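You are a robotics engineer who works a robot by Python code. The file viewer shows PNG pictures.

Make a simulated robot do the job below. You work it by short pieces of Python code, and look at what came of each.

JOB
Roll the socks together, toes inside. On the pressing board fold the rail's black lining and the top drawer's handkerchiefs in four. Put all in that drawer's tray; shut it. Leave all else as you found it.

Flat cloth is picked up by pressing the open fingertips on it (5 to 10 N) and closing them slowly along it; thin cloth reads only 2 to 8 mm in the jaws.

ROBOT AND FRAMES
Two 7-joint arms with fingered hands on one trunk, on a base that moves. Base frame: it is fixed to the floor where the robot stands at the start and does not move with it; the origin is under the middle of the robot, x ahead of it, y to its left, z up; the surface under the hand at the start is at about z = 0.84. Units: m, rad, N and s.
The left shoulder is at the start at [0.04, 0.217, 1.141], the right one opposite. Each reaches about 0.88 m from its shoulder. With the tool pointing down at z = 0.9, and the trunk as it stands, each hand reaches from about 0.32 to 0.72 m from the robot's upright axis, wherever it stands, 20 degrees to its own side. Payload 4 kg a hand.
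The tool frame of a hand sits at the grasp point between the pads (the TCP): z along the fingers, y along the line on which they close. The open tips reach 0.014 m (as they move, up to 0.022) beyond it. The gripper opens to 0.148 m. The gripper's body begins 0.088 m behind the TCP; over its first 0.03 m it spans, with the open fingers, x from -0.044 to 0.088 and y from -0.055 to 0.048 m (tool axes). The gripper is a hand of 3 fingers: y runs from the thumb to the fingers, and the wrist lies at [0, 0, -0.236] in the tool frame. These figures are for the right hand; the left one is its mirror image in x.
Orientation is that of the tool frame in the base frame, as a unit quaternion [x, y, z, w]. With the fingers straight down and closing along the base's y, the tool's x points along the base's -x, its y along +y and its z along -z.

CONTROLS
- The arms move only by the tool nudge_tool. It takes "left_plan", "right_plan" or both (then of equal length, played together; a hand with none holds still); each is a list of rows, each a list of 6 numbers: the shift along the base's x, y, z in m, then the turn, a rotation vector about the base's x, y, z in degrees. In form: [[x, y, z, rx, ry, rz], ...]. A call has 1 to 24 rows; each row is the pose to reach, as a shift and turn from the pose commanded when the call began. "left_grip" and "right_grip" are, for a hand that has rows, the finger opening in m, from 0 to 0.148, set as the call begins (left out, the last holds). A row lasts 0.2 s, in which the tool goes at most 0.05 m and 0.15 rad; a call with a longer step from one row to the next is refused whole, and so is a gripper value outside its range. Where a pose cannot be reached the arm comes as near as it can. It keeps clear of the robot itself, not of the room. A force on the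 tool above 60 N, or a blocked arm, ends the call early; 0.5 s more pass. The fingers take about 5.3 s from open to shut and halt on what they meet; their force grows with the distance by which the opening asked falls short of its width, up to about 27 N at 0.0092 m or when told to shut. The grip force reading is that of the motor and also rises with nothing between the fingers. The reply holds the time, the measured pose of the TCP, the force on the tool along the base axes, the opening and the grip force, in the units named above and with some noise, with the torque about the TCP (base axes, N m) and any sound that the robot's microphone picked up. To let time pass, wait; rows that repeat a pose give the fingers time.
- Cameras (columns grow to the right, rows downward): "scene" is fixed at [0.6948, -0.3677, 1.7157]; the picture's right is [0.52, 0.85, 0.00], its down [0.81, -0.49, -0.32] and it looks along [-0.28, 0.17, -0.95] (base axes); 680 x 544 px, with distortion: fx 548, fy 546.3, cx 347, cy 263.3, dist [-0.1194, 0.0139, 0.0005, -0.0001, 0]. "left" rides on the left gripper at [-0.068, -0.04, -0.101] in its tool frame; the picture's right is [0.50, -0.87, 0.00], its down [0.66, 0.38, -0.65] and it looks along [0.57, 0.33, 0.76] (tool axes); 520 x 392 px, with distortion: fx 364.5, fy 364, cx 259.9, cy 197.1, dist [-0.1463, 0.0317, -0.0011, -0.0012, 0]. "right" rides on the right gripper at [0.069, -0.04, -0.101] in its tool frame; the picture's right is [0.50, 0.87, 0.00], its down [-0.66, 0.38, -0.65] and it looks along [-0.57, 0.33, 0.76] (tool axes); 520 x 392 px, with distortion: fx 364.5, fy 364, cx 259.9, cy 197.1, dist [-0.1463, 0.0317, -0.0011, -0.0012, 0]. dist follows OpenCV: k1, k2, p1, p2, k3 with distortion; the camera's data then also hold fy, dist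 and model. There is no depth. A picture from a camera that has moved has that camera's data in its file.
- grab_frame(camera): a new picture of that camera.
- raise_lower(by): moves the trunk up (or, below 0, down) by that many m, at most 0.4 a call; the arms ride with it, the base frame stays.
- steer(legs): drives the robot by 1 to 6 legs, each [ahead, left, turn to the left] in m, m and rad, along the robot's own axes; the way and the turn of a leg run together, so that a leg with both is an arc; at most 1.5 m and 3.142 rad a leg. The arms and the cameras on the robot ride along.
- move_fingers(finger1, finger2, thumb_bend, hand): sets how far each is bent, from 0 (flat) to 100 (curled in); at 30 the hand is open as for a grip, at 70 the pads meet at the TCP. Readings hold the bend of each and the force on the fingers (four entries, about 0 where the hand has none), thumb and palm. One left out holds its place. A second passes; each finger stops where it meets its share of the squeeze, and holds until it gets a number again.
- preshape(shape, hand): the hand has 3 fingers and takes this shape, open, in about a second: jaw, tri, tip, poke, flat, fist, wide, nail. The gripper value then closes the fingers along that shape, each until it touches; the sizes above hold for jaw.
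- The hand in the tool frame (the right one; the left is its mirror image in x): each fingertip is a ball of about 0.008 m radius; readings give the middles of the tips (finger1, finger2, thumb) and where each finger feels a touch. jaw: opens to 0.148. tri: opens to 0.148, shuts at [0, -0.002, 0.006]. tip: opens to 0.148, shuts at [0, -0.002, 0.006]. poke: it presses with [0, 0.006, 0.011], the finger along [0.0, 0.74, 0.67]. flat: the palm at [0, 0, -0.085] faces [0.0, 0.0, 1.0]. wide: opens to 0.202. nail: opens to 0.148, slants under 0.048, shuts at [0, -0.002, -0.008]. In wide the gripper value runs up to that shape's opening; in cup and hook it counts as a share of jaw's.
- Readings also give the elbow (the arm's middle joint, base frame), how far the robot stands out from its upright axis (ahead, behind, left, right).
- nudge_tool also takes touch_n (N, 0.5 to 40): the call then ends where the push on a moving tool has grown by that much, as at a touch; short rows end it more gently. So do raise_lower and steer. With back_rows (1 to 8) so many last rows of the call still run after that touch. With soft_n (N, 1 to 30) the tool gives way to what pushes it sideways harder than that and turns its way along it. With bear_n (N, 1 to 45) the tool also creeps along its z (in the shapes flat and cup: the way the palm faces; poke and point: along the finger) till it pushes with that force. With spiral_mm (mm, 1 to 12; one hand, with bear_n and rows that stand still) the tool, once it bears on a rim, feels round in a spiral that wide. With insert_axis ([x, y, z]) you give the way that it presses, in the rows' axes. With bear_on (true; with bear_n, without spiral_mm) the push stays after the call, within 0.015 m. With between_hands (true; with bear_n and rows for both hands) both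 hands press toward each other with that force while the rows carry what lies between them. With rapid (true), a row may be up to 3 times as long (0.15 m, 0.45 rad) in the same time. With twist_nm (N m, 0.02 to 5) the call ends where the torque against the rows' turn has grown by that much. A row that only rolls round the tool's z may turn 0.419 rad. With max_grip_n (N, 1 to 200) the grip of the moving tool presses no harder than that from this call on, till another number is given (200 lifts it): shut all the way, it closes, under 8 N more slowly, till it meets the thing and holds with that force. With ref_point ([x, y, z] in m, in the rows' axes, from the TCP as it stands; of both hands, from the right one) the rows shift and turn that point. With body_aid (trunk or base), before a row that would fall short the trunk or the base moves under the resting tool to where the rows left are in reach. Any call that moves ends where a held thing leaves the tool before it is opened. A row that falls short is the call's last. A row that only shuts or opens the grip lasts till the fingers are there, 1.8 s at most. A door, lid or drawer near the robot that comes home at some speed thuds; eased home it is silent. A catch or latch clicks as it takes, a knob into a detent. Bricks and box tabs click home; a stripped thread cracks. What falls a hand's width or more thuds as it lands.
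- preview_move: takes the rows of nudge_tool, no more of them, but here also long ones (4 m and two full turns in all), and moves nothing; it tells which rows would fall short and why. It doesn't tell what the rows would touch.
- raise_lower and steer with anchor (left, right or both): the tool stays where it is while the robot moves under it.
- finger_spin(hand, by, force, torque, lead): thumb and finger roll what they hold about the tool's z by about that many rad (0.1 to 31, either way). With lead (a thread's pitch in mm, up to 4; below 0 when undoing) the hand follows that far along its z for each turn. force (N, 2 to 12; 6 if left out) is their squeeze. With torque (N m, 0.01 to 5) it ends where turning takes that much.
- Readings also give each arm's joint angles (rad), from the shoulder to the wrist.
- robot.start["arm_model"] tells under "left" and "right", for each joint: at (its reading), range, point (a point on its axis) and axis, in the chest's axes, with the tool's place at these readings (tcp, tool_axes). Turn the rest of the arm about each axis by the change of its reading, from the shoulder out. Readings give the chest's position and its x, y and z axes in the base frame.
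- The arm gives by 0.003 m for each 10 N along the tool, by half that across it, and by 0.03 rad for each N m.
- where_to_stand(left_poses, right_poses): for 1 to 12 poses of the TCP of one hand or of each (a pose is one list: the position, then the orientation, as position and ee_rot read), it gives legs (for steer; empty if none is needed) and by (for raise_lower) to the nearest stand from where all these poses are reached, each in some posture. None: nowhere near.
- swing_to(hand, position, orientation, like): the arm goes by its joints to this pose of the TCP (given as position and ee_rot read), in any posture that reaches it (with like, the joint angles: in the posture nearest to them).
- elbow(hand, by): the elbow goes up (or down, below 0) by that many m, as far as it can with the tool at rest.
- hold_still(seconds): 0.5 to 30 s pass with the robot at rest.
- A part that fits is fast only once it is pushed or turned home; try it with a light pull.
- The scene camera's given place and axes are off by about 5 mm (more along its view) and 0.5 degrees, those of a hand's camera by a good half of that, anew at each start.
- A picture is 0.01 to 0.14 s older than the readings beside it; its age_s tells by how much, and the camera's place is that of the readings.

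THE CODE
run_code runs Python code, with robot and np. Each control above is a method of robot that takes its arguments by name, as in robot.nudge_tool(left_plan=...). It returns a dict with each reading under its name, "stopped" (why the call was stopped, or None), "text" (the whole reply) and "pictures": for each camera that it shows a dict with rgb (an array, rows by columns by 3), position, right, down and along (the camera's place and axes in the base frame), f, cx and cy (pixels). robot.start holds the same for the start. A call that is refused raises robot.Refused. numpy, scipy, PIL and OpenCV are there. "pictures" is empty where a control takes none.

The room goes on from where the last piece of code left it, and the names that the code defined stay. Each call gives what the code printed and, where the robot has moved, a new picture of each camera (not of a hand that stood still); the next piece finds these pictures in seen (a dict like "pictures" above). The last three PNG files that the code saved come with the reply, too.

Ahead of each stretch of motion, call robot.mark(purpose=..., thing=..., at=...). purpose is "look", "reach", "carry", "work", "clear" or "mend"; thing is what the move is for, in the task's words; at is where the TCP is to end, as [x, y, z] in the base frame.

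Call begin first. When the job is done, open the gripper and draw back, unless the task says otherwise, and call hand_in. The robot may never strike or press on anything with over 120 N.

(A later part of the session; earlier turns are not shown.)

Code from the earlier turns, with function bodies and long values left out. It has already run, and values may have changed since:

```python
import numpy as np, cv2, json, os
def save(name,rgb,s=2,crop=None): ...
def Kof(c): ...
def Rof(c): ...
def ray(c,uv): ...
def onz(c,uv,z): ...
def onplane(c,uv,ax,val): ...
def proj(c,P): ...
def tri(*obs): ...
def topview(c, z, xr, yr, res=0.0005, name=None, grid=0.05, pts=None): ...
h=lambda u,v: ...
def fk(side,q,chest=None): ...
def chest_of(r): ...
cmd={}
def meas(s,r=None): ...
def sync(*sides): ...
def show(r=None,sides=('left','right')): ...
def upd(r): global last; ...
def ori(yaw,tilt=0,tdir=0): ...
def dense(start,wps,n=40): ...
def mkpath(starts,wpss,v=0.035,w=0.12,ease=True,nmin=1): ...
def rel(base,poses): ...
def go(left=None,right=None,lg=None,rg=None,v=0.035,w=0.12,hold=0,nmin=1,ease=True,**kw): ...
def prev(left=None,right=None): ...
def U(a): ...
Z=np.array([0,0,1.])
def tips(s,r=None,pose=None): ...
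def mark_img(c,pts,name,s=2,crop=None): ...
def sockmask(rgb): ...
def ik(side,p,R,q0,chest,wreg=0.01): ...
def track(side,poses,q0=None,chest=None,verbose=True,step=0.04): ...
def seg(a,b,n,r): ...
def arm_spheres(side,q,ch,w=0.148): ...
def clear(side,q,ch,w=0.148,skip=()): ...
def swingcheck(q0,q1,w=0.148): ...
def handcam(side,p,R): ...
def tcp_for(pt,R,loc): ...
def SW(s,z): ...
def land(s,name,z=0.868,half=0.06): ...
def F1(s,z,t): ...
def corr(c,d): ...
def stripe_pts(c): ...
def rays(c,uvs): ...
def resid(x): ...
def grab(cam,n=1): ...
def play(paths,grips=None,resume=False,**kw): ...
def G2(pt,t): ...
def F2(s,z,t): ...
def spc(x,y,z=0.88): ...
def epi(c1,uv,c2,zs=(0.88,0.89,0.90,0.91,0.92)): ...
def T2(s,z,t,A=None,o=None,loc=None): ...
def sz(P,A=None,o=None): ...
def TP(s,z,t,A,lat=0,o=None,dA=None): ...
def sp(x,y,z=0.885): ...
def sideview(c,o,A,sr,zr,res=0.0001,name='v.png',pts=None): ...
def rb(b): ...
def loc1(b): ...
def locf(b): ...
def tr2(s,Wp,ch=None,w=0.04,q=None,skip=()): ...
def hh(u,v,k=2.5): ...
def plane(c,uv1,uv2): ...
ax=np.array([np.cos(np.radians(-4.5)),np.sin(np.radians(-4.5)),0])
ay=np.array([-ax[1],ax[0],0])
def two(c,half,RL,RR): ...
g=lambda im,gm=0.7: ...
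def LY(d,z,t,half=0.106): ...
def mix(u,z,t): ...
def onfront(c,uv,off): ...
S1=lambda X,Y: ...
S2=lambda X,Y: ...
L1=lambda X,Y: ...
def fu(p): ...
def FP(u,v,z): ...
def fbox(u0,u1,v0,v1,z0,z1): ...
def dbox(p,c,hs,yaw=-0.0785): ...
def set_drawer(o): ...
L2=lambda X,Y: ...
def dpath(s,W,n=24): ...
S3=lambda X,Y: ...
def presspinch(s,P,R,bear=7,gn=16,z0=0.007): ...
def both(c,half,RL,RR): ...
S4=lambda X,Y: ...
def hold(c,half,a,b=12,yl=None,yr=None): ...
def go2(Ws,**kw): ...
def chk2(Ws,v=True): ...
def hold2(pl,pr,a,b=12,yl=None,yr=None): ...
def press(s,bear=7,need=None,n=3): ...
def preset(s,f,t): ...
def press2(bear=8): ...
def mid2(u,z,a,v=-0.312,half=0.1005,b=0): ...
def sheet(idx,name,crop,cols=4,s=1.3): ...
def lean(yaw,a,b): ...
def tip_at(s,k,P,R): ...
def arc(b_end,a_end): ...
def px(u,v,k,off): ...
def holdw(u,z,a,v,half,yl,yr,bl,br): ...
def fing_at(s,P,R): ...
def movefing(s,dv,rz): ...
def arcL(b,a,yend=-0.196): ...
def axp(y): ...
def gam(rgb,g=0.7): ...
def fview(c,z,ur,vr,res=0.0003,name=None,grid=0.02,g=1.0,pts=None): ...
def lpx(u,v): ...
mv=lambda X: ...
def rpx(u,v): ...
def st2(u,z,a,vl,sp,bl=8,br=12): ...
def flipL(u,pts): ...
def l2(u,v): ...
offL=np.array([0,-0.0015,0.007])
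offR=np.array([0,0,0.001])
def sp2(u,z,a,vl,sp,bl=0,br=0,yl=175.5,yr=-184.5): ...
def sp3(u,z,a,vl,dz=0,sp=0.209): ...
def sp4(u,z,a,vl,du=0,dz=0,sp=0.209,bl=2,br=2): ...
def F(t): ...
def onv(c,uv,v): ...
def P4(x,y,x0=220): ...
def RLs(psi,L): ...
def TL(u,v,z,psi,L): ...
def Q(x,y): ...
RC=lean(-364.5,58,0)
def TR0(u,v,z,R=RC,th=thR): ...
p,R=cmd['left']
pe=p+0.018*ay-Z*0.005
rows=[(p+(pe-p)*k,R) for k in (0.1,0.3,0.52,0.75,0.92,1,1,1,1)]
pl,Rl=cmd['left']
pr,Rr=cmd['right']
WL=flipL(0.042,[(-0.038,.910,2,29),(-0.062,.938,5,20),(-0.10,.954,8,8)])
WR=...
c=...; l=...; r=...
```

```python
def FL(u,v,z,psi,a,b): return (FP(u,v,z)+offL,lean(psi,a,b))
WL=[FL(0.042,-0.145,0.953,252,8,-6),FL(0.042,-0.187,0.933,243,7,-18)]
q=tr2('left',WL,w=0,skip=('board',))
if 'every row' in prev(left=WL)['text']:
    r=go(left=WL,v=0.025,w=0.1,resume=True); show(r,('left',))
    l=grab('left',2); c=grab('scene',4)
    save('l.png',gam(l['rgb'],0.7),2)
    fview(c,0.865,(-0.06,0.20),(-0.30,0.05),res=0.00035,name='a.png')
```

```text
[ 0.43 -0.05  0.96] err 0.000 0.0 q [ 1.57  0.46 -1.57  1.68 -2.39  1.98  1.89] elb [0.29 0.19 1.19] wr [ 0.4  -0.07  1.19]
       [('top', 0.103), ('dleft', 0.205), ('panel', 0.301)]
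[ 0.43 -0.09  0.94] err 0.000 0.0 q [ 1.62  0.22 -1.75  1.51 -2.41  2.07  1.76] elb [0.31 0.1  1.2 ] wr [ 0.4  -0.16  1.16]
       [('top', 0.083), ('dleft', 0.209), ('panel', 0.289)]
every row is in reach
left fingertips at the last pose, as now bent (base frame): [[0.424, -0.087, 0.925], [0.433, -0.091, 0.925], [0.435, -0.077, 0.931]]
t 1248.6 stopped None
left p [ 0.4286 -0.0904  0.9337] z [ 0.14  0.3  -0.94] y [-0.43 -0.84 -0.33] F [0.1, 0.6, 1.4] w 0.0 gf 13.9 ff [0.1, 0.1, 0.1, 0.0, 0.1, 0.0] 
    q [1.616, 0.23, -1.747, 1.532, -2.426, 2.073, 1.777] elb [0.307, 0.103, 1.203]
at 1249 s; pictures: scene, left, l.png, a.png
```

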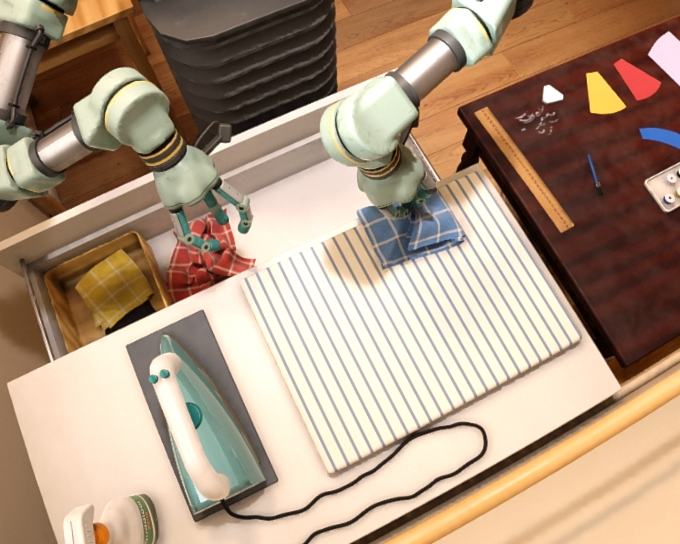

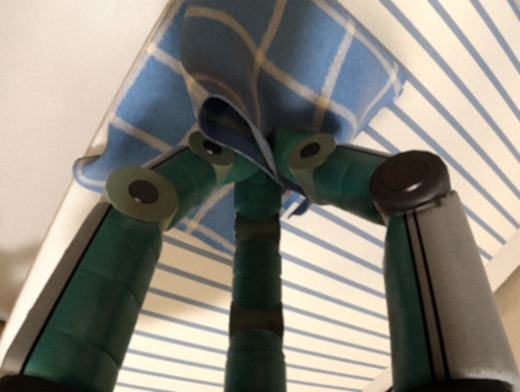

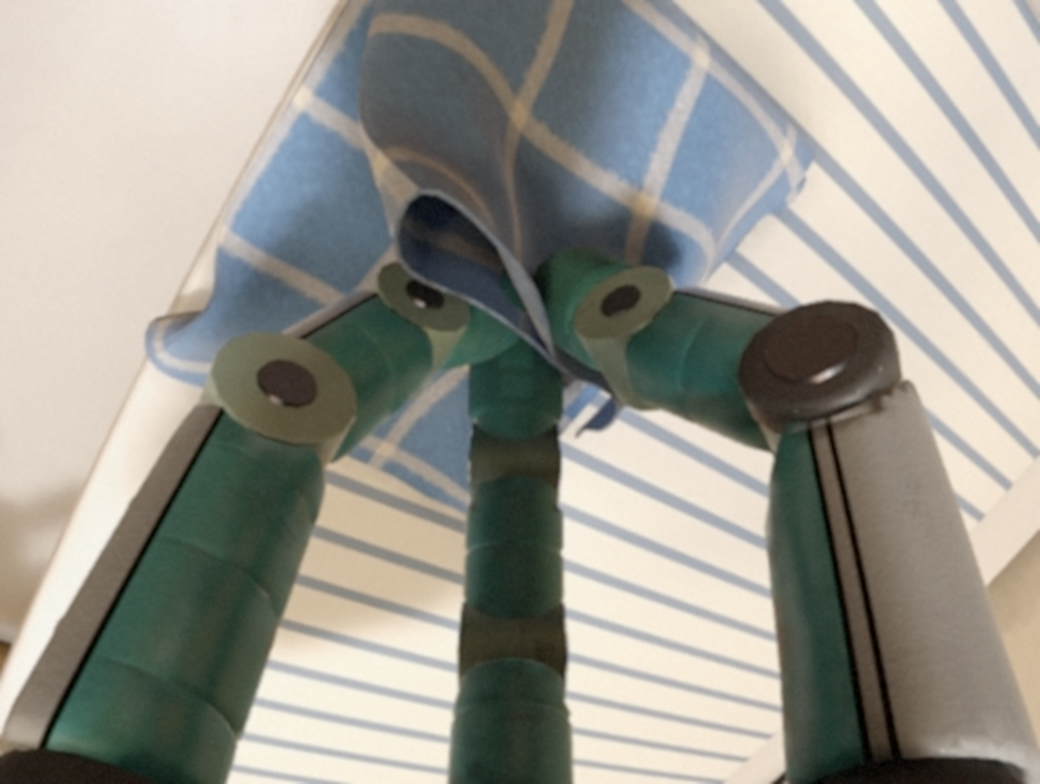

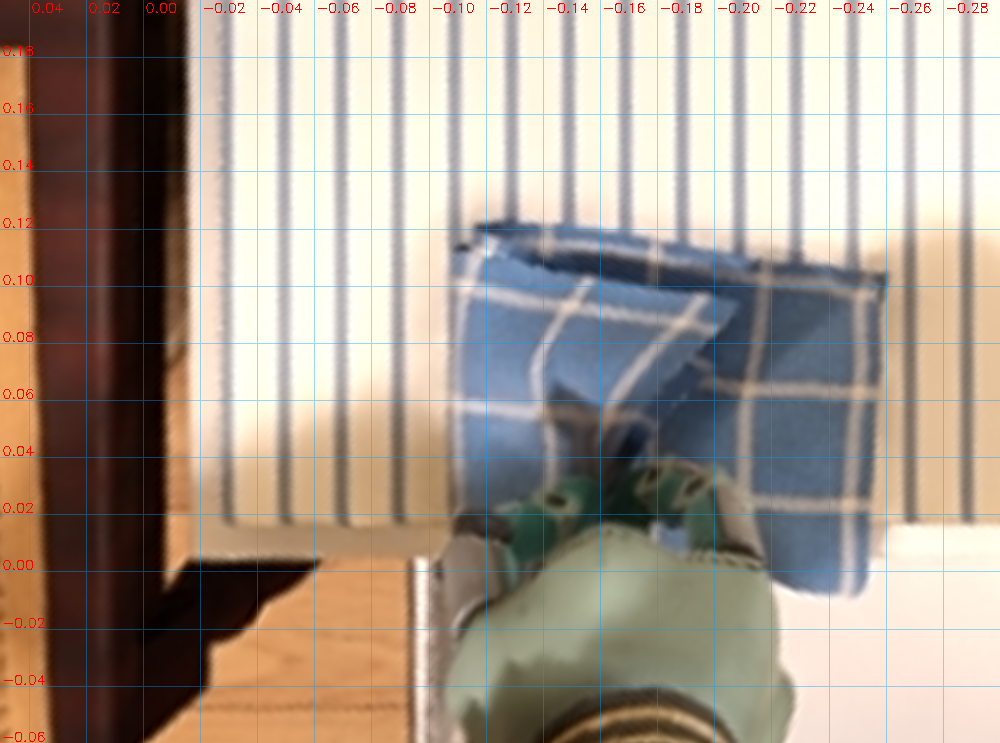

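```python
WL=[FL(0.041,-0.214,0.908,251,6,-23),FL(0.039,-0.230,0.895,258,5,-27),FL(0.038,-0.236,0.889,261,5,-30)]
q=tr2('left',WL,w=0,skip=('board',))
if 'every row' in prev(left=WL)['text']:
    r=go(left=WL,v=0.016,w=0.08,resume=True); show(r,('left',))
    l=grab('left',2); c=grab('scene',4)
    save('l.png',gam(l['rgb'],0.7),2)
    fview(c,0.87,(-0.04,0.16),(-0.30,-0.08),res=0.00025,name='a.png')
    fview(l,0.872,(-0.04,0.16),(-0.30,-0.08),res=0.00025,name='b.png',g=0.7)
```

```text
[ 0.43 -0.12  0.92] err 0.000 0.0 q [ 1.58  0.09 -1.79  1.37 -2.46  2.12  1.87] elb [0.31 0.05 1.19] wr [ 0.39 -0.21  1.13]
       [('top', 0.058), ('dleft', 0.206), ('iron', 0.248)]
[ 0.42 -0.13  0.9 ] err 0.000 0.0 q [ 1.55 -0.01 -1.83  1.26 -2.49  2.17  1.95] elb [0.3  0.02 1.18] wr [ 0.39 -0.24  1.11]
       [('top', 0.045), ('dleft', 0.209), ('iron', 0.211)]
[ 0.42 -0.14  0.9 ] err 0.000 0.0 q [ 1.55 -0.06 -1.86  1.2  -2.51  2.2   1.98] elb [ 0.3  -0.    1.17] wr [ 0.39 -0.26  1.1 ]
       [('top', 0.039), ('iron', 0.191), ('handle', 0.199)]
every row is in reach
left fingertips at the last pose, as now bent (base frame): [[0.417, -0.135, 0.881], [0.426, -0.137, 0.882], [0.423, -0.124, 0.89]]
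t 1251.8 stopped None
left p [ 0.4208 -0.1385  0.8896] z [ 0.12  0.49 -0.86] y [-0.13 -0.85 -0.5 ] F [0.7, -0.3, 1.1] w 0.0 gf 14.0 ff [0.1, 0.1, 0.0, 0.0, 0.0, 0.1] 
    q [1.562, -0.058, -1.908, 1.227, -2.442, 2.145, 2.037] elb [0.3, -0.001, 1.18]
at 1252 s; pictures: scene, left, l.png, a.png, b.png
```

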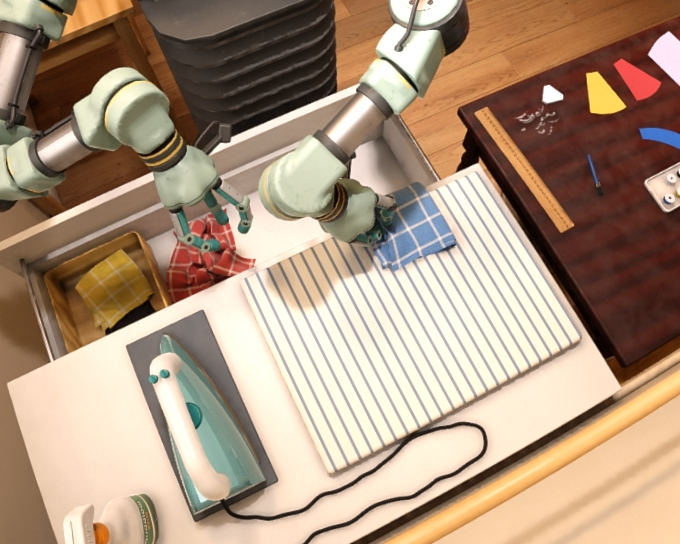

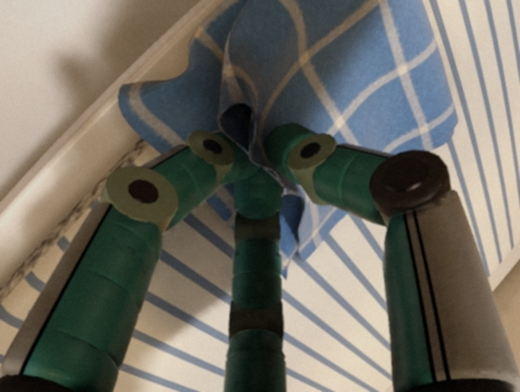

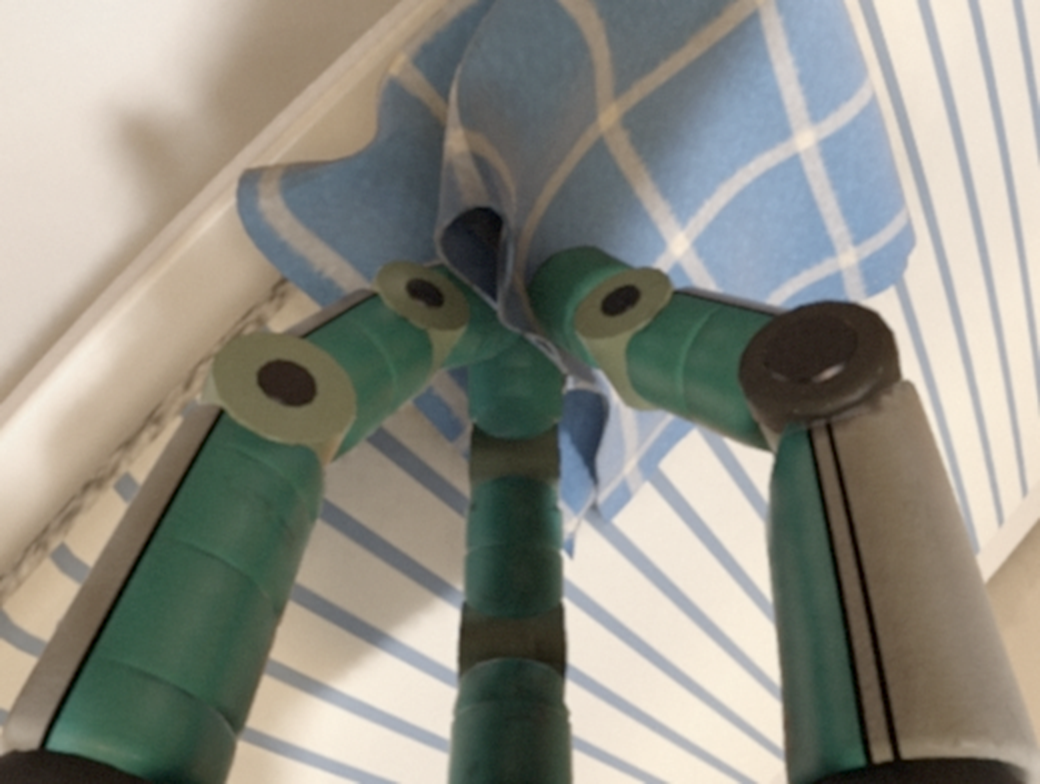

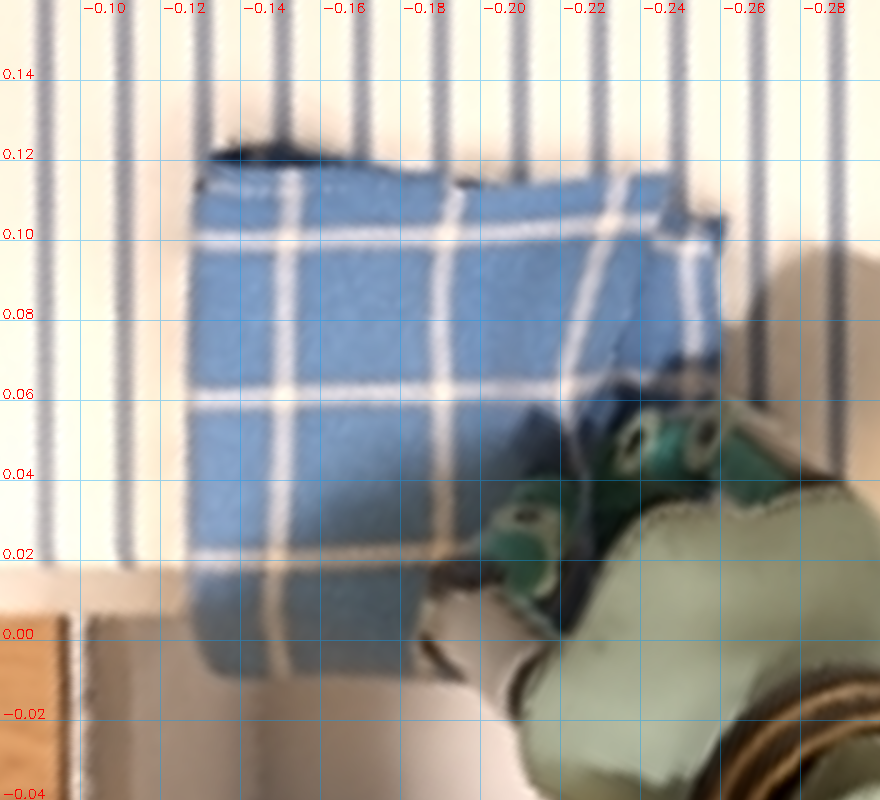

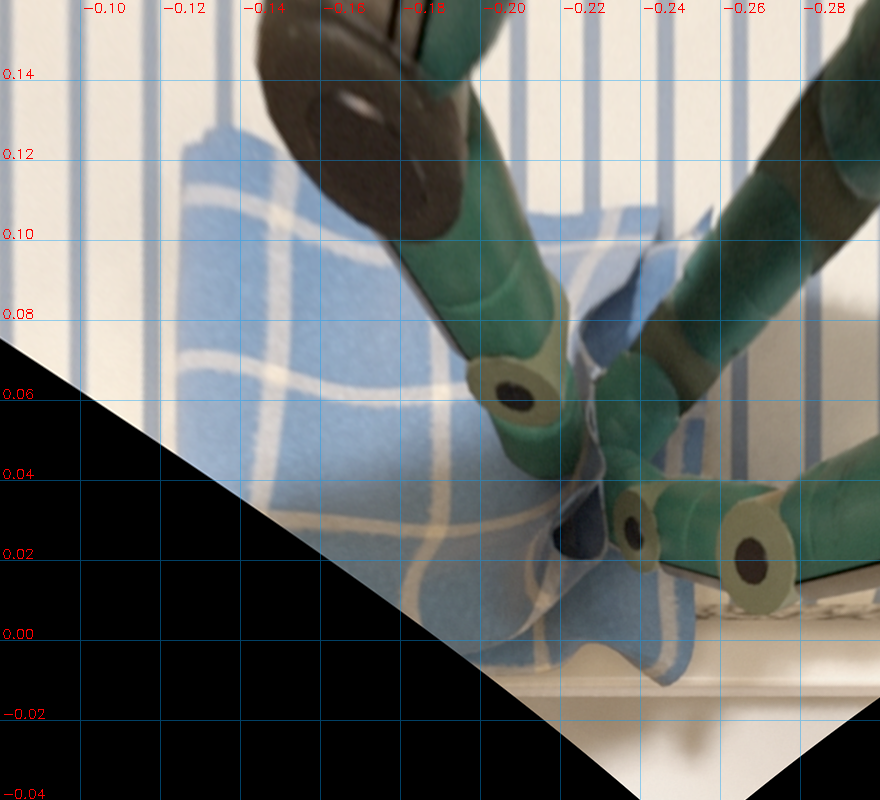

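```python
WL=[FL(0.037,-0.250,0.889,263,5,-30)]
if 'every row' in prev(left=WL)['text']:
    r=go(left=WL,v=0.006,w=0.08,resume=True); show(r,('left',))
    l=grab('left',2); c=grab('scene',4)
    fview(c,0.87,(-0.04,0.16),(-0.30,-0.08),res=0.00025,name='a.png')
    fview(l,0.872,(-0.04,0.16),(-0.30,-0.08),res=0.00025,name='b.png',g=0.7)
```

```text
every row is in reach
left fingertips at the last pose, as now bent (base frame): [[0.415, -0.149, 0.881], [0.424, -0.15, 0.882], [0.421, -0.137, 0.89]]
t 1252.9 stopped None
left p [ 0.4184 -0.1519  0.8896] z [ 0.11  0.49 -0.86] y [-0.1  -0.86 -0.5 ] F [1.4, 0.2, 0.2] w 0.0 gf 14.4 ff [0.1, 0.0, 0.0, 0.0, 0.1, 0.0] 
    q [1.557, -0.096, -1.904, 1.178, -2.436, 2.155, 2.047] elb [0.296, -0.014, 1.178]
at 1253 s; pictures: scene, left, a.png, b.png
```

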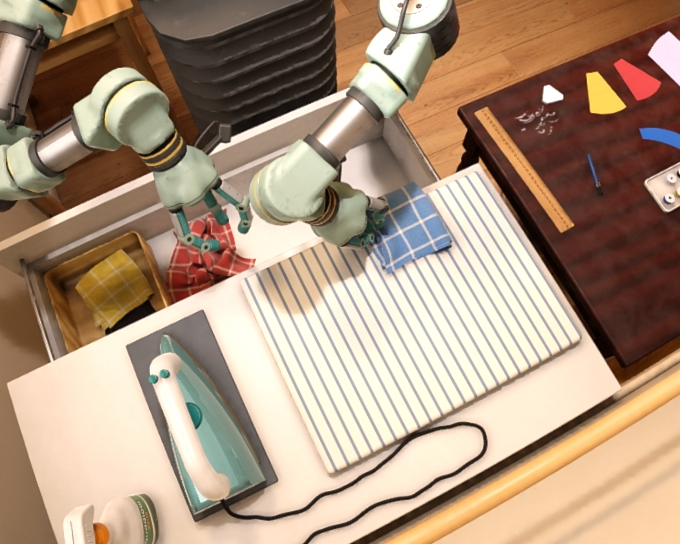

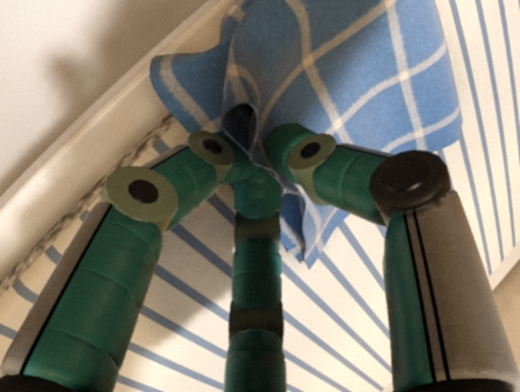

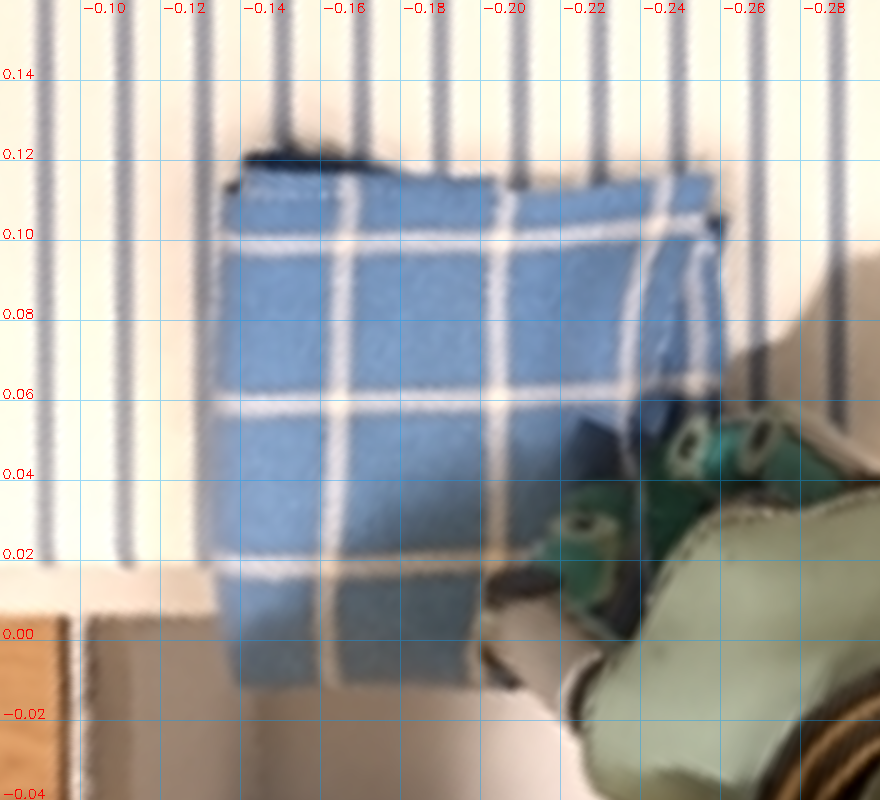

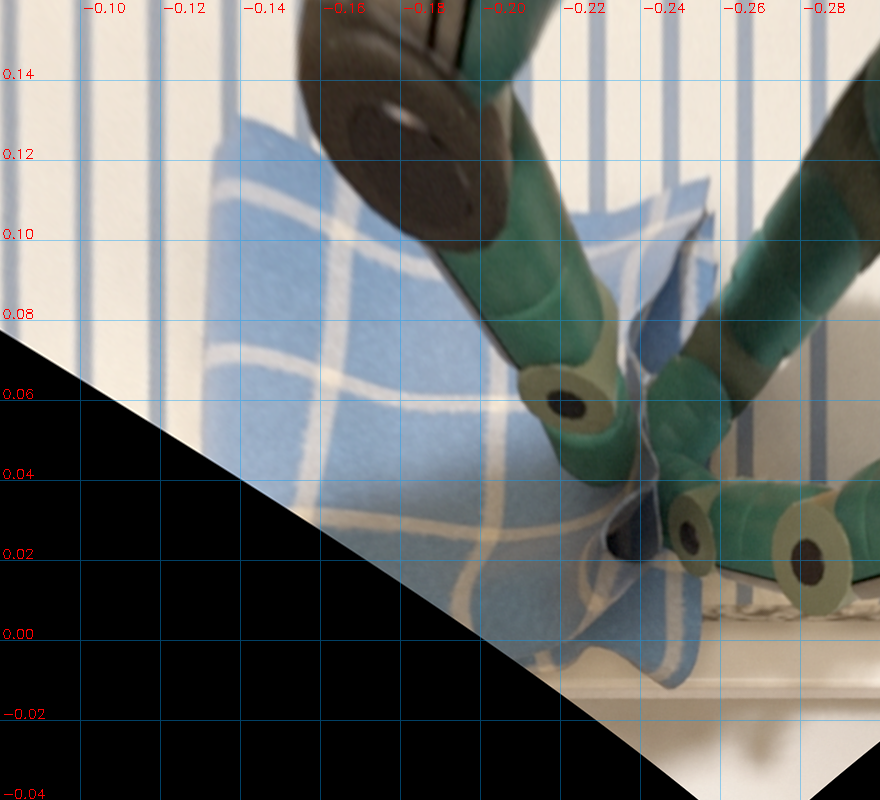

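```python
robot.mark(purpose='clear',thing='blue handkerchief',at=[0.36,0.085,0.98])
p,R=cmd['left']
r=go(left=[(p-0.003*ay+Z*0.003,R)],lg=0.026,nmin=3,hold=1,resume=True)
WL=[FL(0.037,-0.270,0.894,263,5,-27),FL(0.037,-0.286,0.912,263,5,-20),FL(0.036,-0.275,0.95,260,5,-10)]
WL2=[(np.array([0.40,-0.06,0.978]),lean(245,5,5)),(np.array([0.36,0.085,0.98]),lean(215,3,25))]
tr2('left',WL+WL2,w=0.026,skip=('board',))
if 'every row' in prev(left=WL+WL2)['text']:
    r=go(left=WL,v=0.02,w=0.1,resume=True)
    l=grab('left',2); save('l.png',gam(l['rgb'],0.7),2)
    r=go(left=WL2,v=0.04,w=0.12,resume=True); show(r,('left',))
    c=grab('scene',4)
    fview(c,0.87,(-0.04,0.16),(-0.30,-0.08),res=0.00025,name='a.png')
```

```text
[ 0.42 -0.17  0.9 ] err 0.000 0.0 q [ 1.56 -0.12 -1.86  1.13 -2.42  2.14  2.04] elb [ 0.29 -0.03  1.18] wr [ 0.39 -0.28  1.11]
       [('top', 0.04), ('iron', 0.182), ('handle', 0.184)]
[ 0.42 -0.19  0.92] err 0.000 0.0 q [ 1.57 -0.07 -1.76  1.2  -2.41  2.1   2.08] elb [ 0.3  -0.01  1.19] wr [ 0.39 -0.27  1.14]
       [('top', 0.058), ('handle', 0.207), ('iron', 0.207)]
[ 0.42 -0.18  0.96] err 0.000 0.0 q [ 1.6   0.08 -1.63  1.38 -2.36  2.05  2.07] elb [0.31 0.05 1.2 ] wr [ 0.39 -0.22  1.19]
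       [('top', 0.098), ('iron', 0.252), ('dleft', 0.27)]
[ 0.4  -0.06  0.98] err 0.000 0.0 q [ 1.54  0.57 -1.47  1.79 -2.23  1.88  1.84] elb [0.28 0.22 1.19] wr [ 0.38 -0.04  1.21]
       [('top', 0.121), ('dleft', 0.219), ('panel', 0.286)]
[0.36 0.08 0.98] err 0.000 0.0 q [ 1.38  1.11 -1.31  1.91 -1.82  1.59  0.98] elb [0.15 0.38 1.16] wr [0.36 0.19 1.19]
       [('top', 0.122), ('dleft', 0.206), ('side', 0.236)]
every row is in reach
left fingertips at the last pose, as now bent (base frame): [[0.34, 0.092, 0.964], [0.361, 0.065, 0.977], [0.377, 0.095, 0.963]]
t 1259.3 stopped None
left p [0.3598 0.0866 0.9725] z [ 0.02 -0.42 -0.91] y [-0.82 -0.52  0.23] F [0.7, -1.1, 0.8] w 0.0248 gf 0.1 ff [0.0, 0.1, 0.1, 0.1, 0.1, 0.1] 
    q [1.374, 1.121, -1.323, 1.922, -1.822, 1.573, 0.991] elb [0.15, 0.378, 1.164]
at 1259 s; pictures: scene, left, l.png, a.png
```

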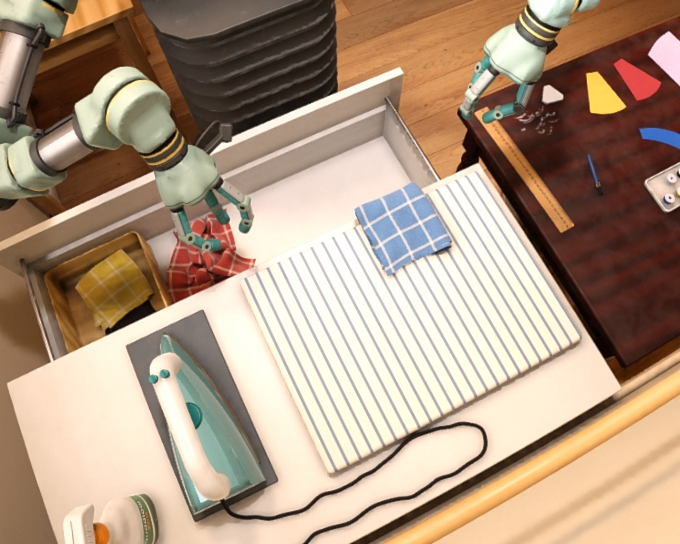

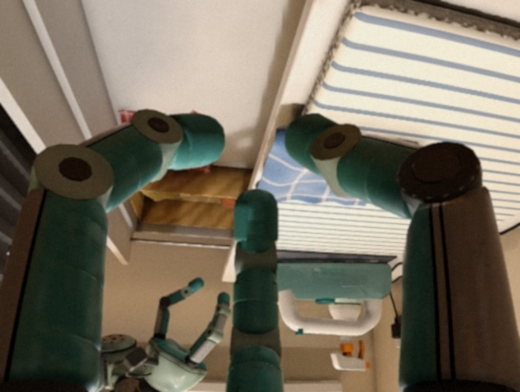

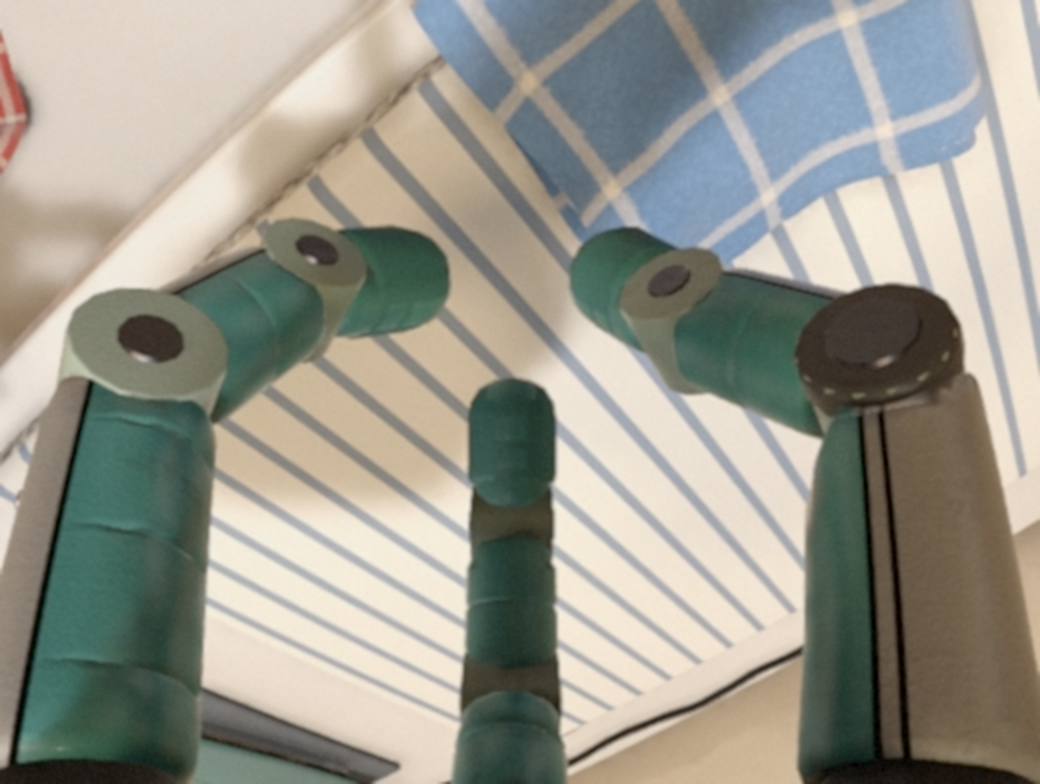

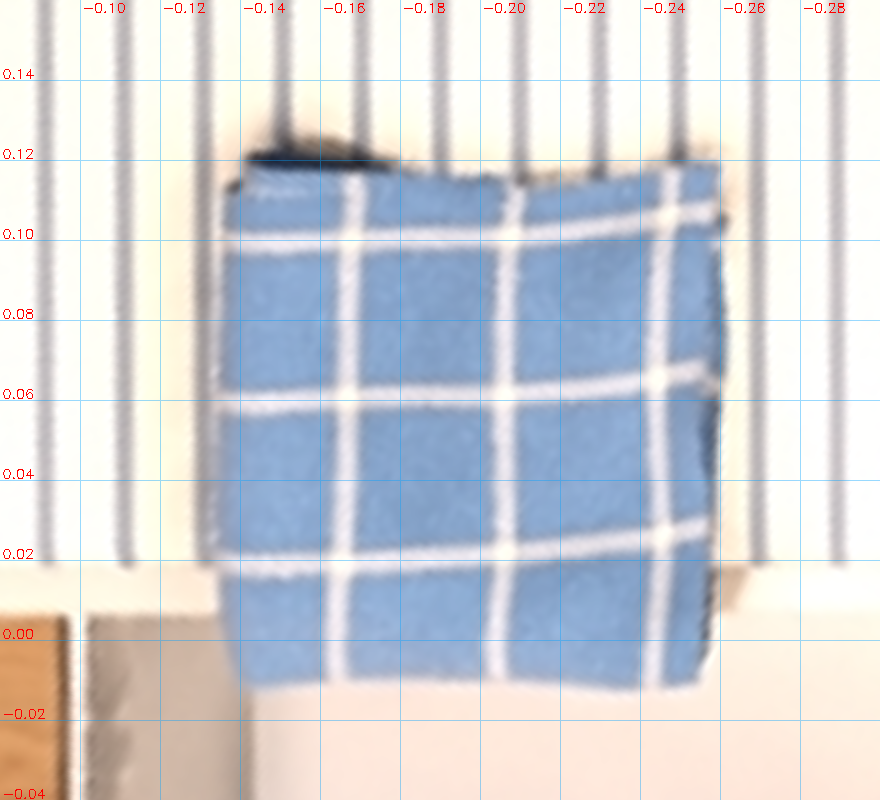

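```python
th50=np.array([0,-0.046,0.0062])
WR=[(FP(-0.05,-0.33,0.93),lean(-364.5,40,-5)),(FP(-0.03,-0.24,0.90),lean(-364.5,52,-1)),TR0(-0.034,-0.19,0.852,th=th50)]
q=tr2('right',WR,w=0.05,skip=('board',))
prev(right=WR);
```

```text
[ 0.33 -0.23  0.93] err 0.000 0.0 q [ 1.02  0.41 -1.31  2.39  1.47 -2.53  2.56] elb [ 0.2  -0.5   1.02] wr [ 0.17 -0.23  1.11]
       [('top', 0.086), ('iron', 0.144), ('panel', 0.15)]
[ 0.35 -0.14  0.9 ] err 0.000 0.0 q [ 0.98  0.14 -1.53  2.12  1.13 -2.58  2.62] elb [ 0.21 -0.4   0.99] wr [ 0.17 -0.13  1.05]
       [('top', 0.045), ('panel', 0.128), ('iron', 0.135)]
[ 0.37 -0.09  0.9 ] err 0.000 0.0 q [ 1.02 -0.   -1.63  1.93  0.98 -2.49  2.61] elb [ 0.22 -0.35  1.  ] wr [ 0.17 -0.07  1.02]
       [('top', 0.027), ('panel', 0.127), ('dleft', 0.151)]
every row is in reach
right fingertips at the last pose, as now bent (base frame): [[0.387, -0.065, 0.903], [0.383, -0.113, 0.903], [0.363, -0.087, 0.867]]
at 1259 s; pictures: scene
```

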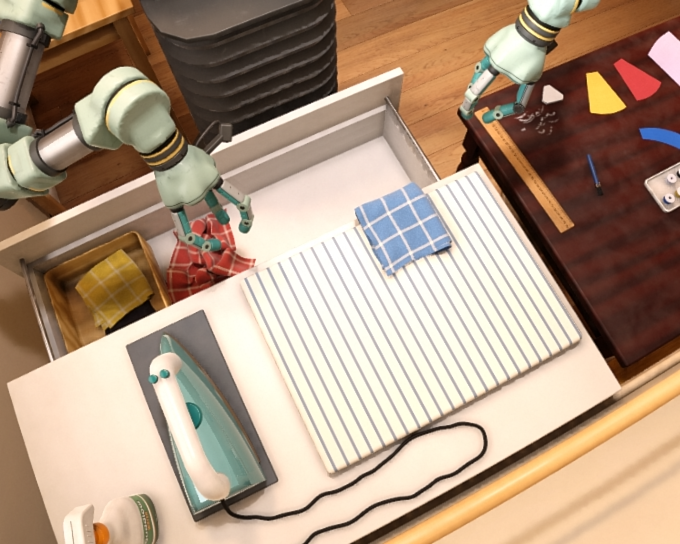

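```python
robot.mark(purpose='reach',thing='blue handkerchief',at=WR[-1][0].tolist())
preset('right',66,50)
def TR(u,v,z,R=RC): return tip_at('right',2,FP(u,v,z)+offR,R)
WR=[(FP(-0.05,-0.33,0.93),lean(-364.5,40,-5)),(FP(-0.032,-0.24,0.905),lean(-364.5,52,-1)),TR(-0.034,-0.19,0.850)]
r=go(right=WR,v=0.035,w=0.12,resume=True); show(r,('right',))
print([fu(t).round(4).tolist() for t in tips('right')])
rr=grab('right',4); c=grab('scene',4)
save('r.png',gam(rr['rgb'],0.7),2)
l=grab('left',2); save('l.png',gam(l['rgb'],0.7),4,(160,80,400,280))
```

```text
right [66.0, 66.0, 50.0] [[0.0143, 0.0073, 0.0065], [-0.0142, 0.0075, 0.0066], [0.0005, -0.0453, 0.0064]]
t 1263.1 stopped None
right p [ 0.3727 -0.0885  0.8921] z [ 0.85 -0.07 -0.53] y [ 0.52 -0.04  0.85] F [0.9, -1.2, 2.5] w 0.0389 gf 0.1 ff [0.0, 0.0, 0.1, 0.1, 0.0, 0.0] 
    q [1.007, -0.003, -1.637, 1.93, 0.983, -2.517, 2.628] elb [0.216, -0.348, 0.995]
[[-0.0071, -0.1777, 0.8957], [-0.0056, -0.2034, 0.8953], [-0.0328, -0.1898, 0.8502]]
at 1263 s; pictures: scene, right, r.png, l.png
```

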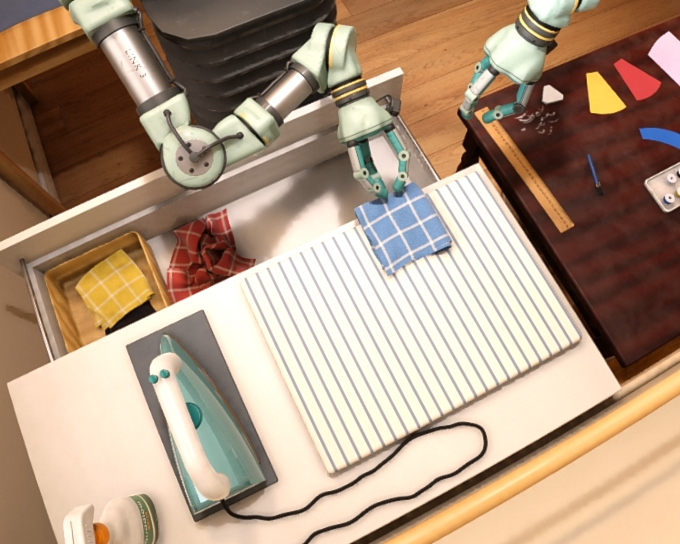

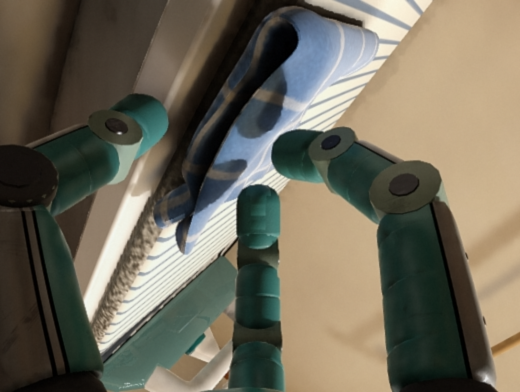

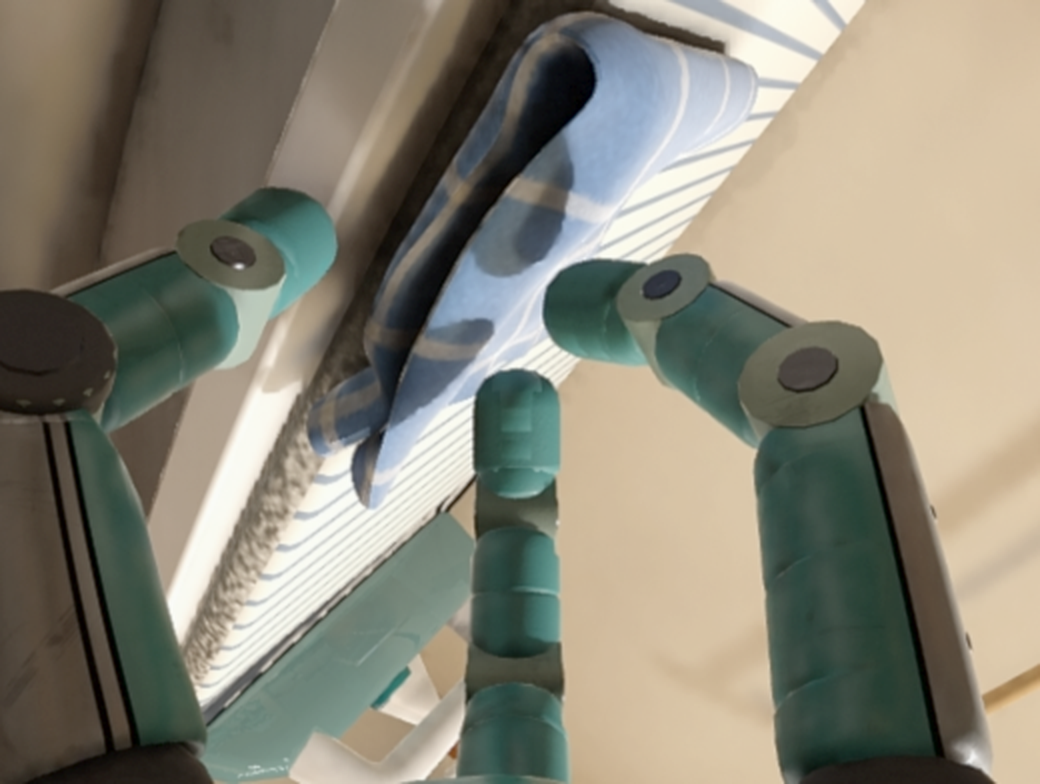

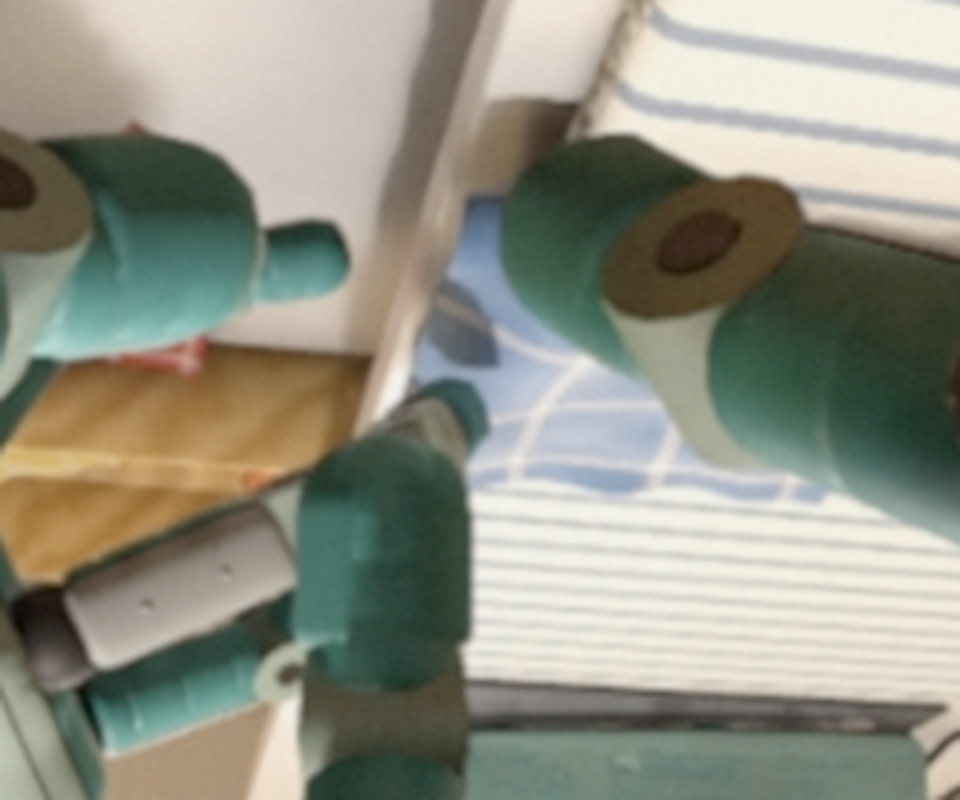

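```python
def onu(c,uv,u):
    o,d=ray(c,uv); fo=fu(o); fd=fu(o+d)-fo; return fo+fd*(u-fo[0])/fd[0]
for q in [(228,82),(210,108),(190,140),(183,170)]: print(q,[onu(rr,q,u).round(4).tolist() for u in (-0.005,0,0.005)])
r=go(right=[TR(-0.015,-0.193,0.8495),TR(0.0035,-0.194,0.8495)],v=0.01,touch_n=6,resume=True); show(r,('right',))
print([fu(t).round(4).tolist() for t in tips('right')])
rr=grab('right',4); c=grab('scene',4)
save('r.png',gam(rr['rgb'],0.7),2)
fview(c,0.87,(-0.04,0.16),(-0.30,-0.08),res=0.00025,name='a.png')
```

```text
(228, 82) [[-0.005, -0.1715, 0.8587], [0.0, -0.1738, 0.8564], [0.005, -0.176, 0.8542]]
(210, 108) [[-0.005, -0.185, 0.8573], [0.0, -0.1878, 0.855], [0.005, -0.1907, 0.8527]]
(190, 140) [[-0.005, -0.203, 0.8563], [0.0, -0.2066, 0.8539], [0.005, -0.2101, 0.8516]]
(183, 170) [[-0.005, -0.2176, 0.8601], [0.0, -0.2218, 0.8579], [0.005, -0.226, 0.8557]]
t 1265.8 stopped None
right p [ 0.4094 -0.0952  0.8911] z [ 0.85 -0.07 -0.53] y [ 0.53 -0.04  0.85] F [0.0, -1.3, 2.9] w 0.0389 gf 0.1 ff [0.1, 0.0, 0.1, 0.0, 0.0, 0.1] 
    q [1.112, 0.021, -1.682, 1.848, 0.927, -2.292, 2.539] elb [0.2341, -0.358, 1.026]
[[0.03, -0.1815, 0.8946], [0.0316, -0.2072, 0.8943], [0.0042, -0.1936, 0.8492]]
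at 1266 s; pictures: scene, right, r.png, a.png
```

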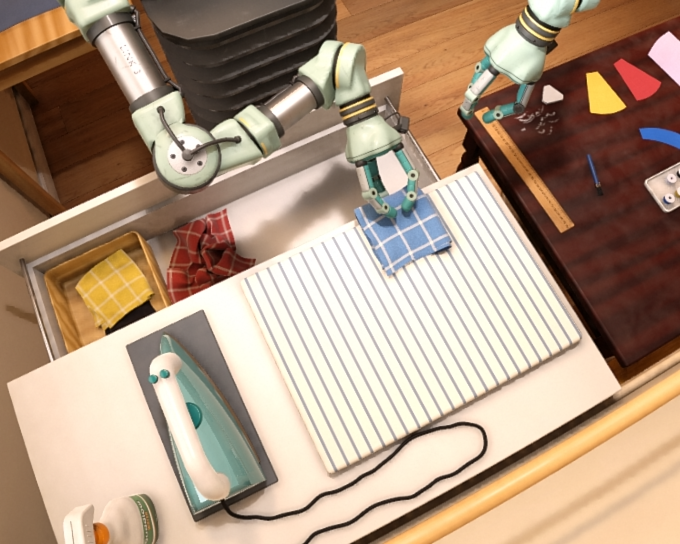

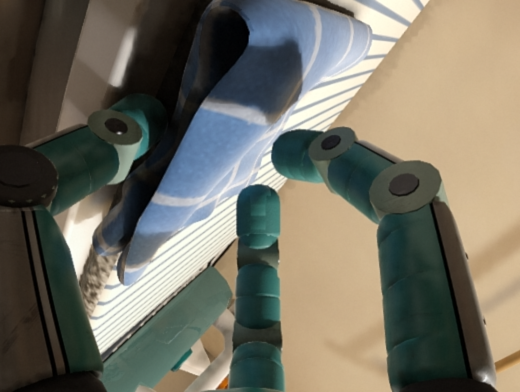

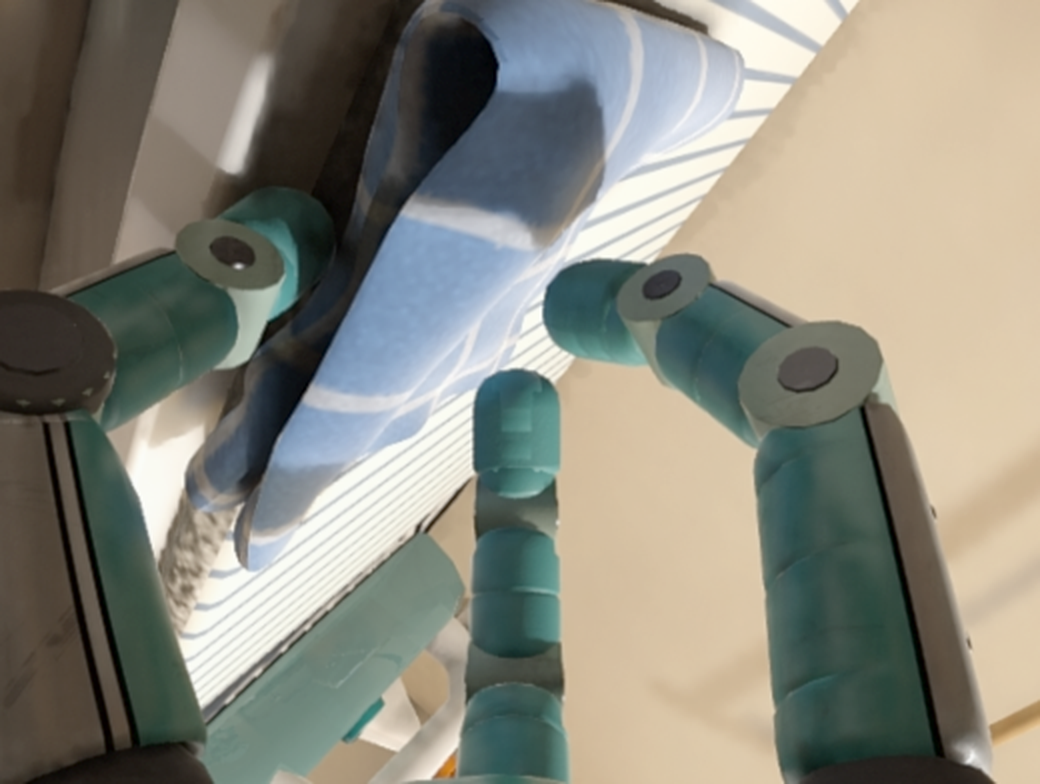

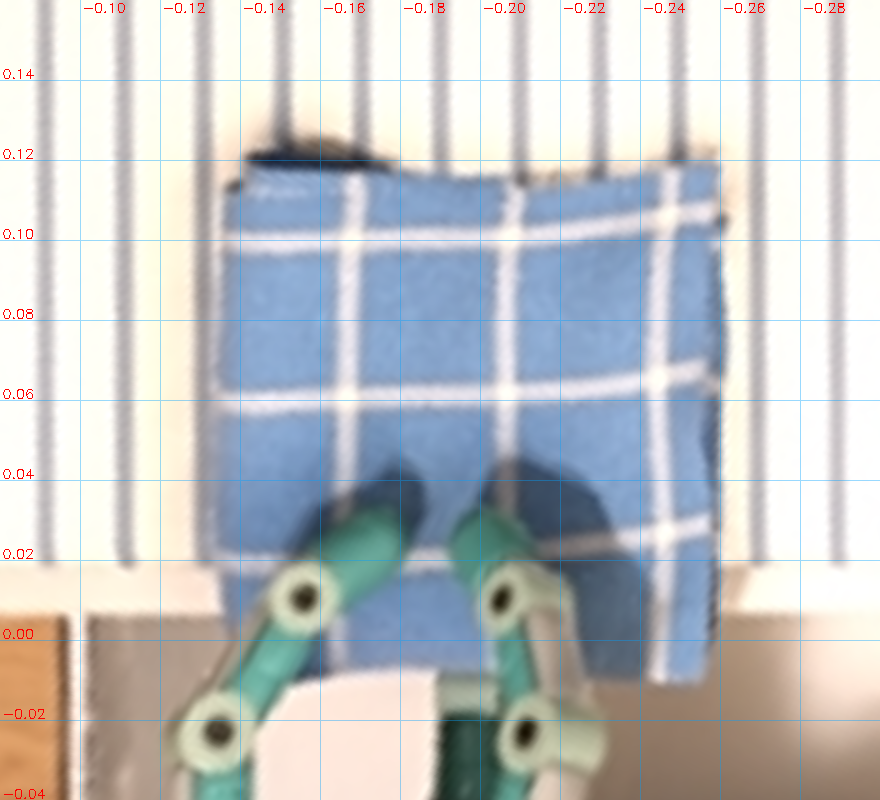

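```python
rr=grab('right',12)
x=rr['rgb'].astype(float)/255
save('r.png',(np.clip(x*2.5,0,1)**0.6*255).astype(np.uint8),7,(90,40,240,220))
print(proj(rr,np.array([FP(0.0042,-0.1936,0.8492),FP(0.0042,-0.1936,0.8582),FP(-0.004,-0.1936,0.860),FP(0.012,-0.1936,0.856)])))
```

```text
[[144.3403 119.0898]
 [162.0422 135.609 ]
 [148.7836 144.8414]
 [172.4705 126.8916]]
at 1266 s; pictures: r.png
```

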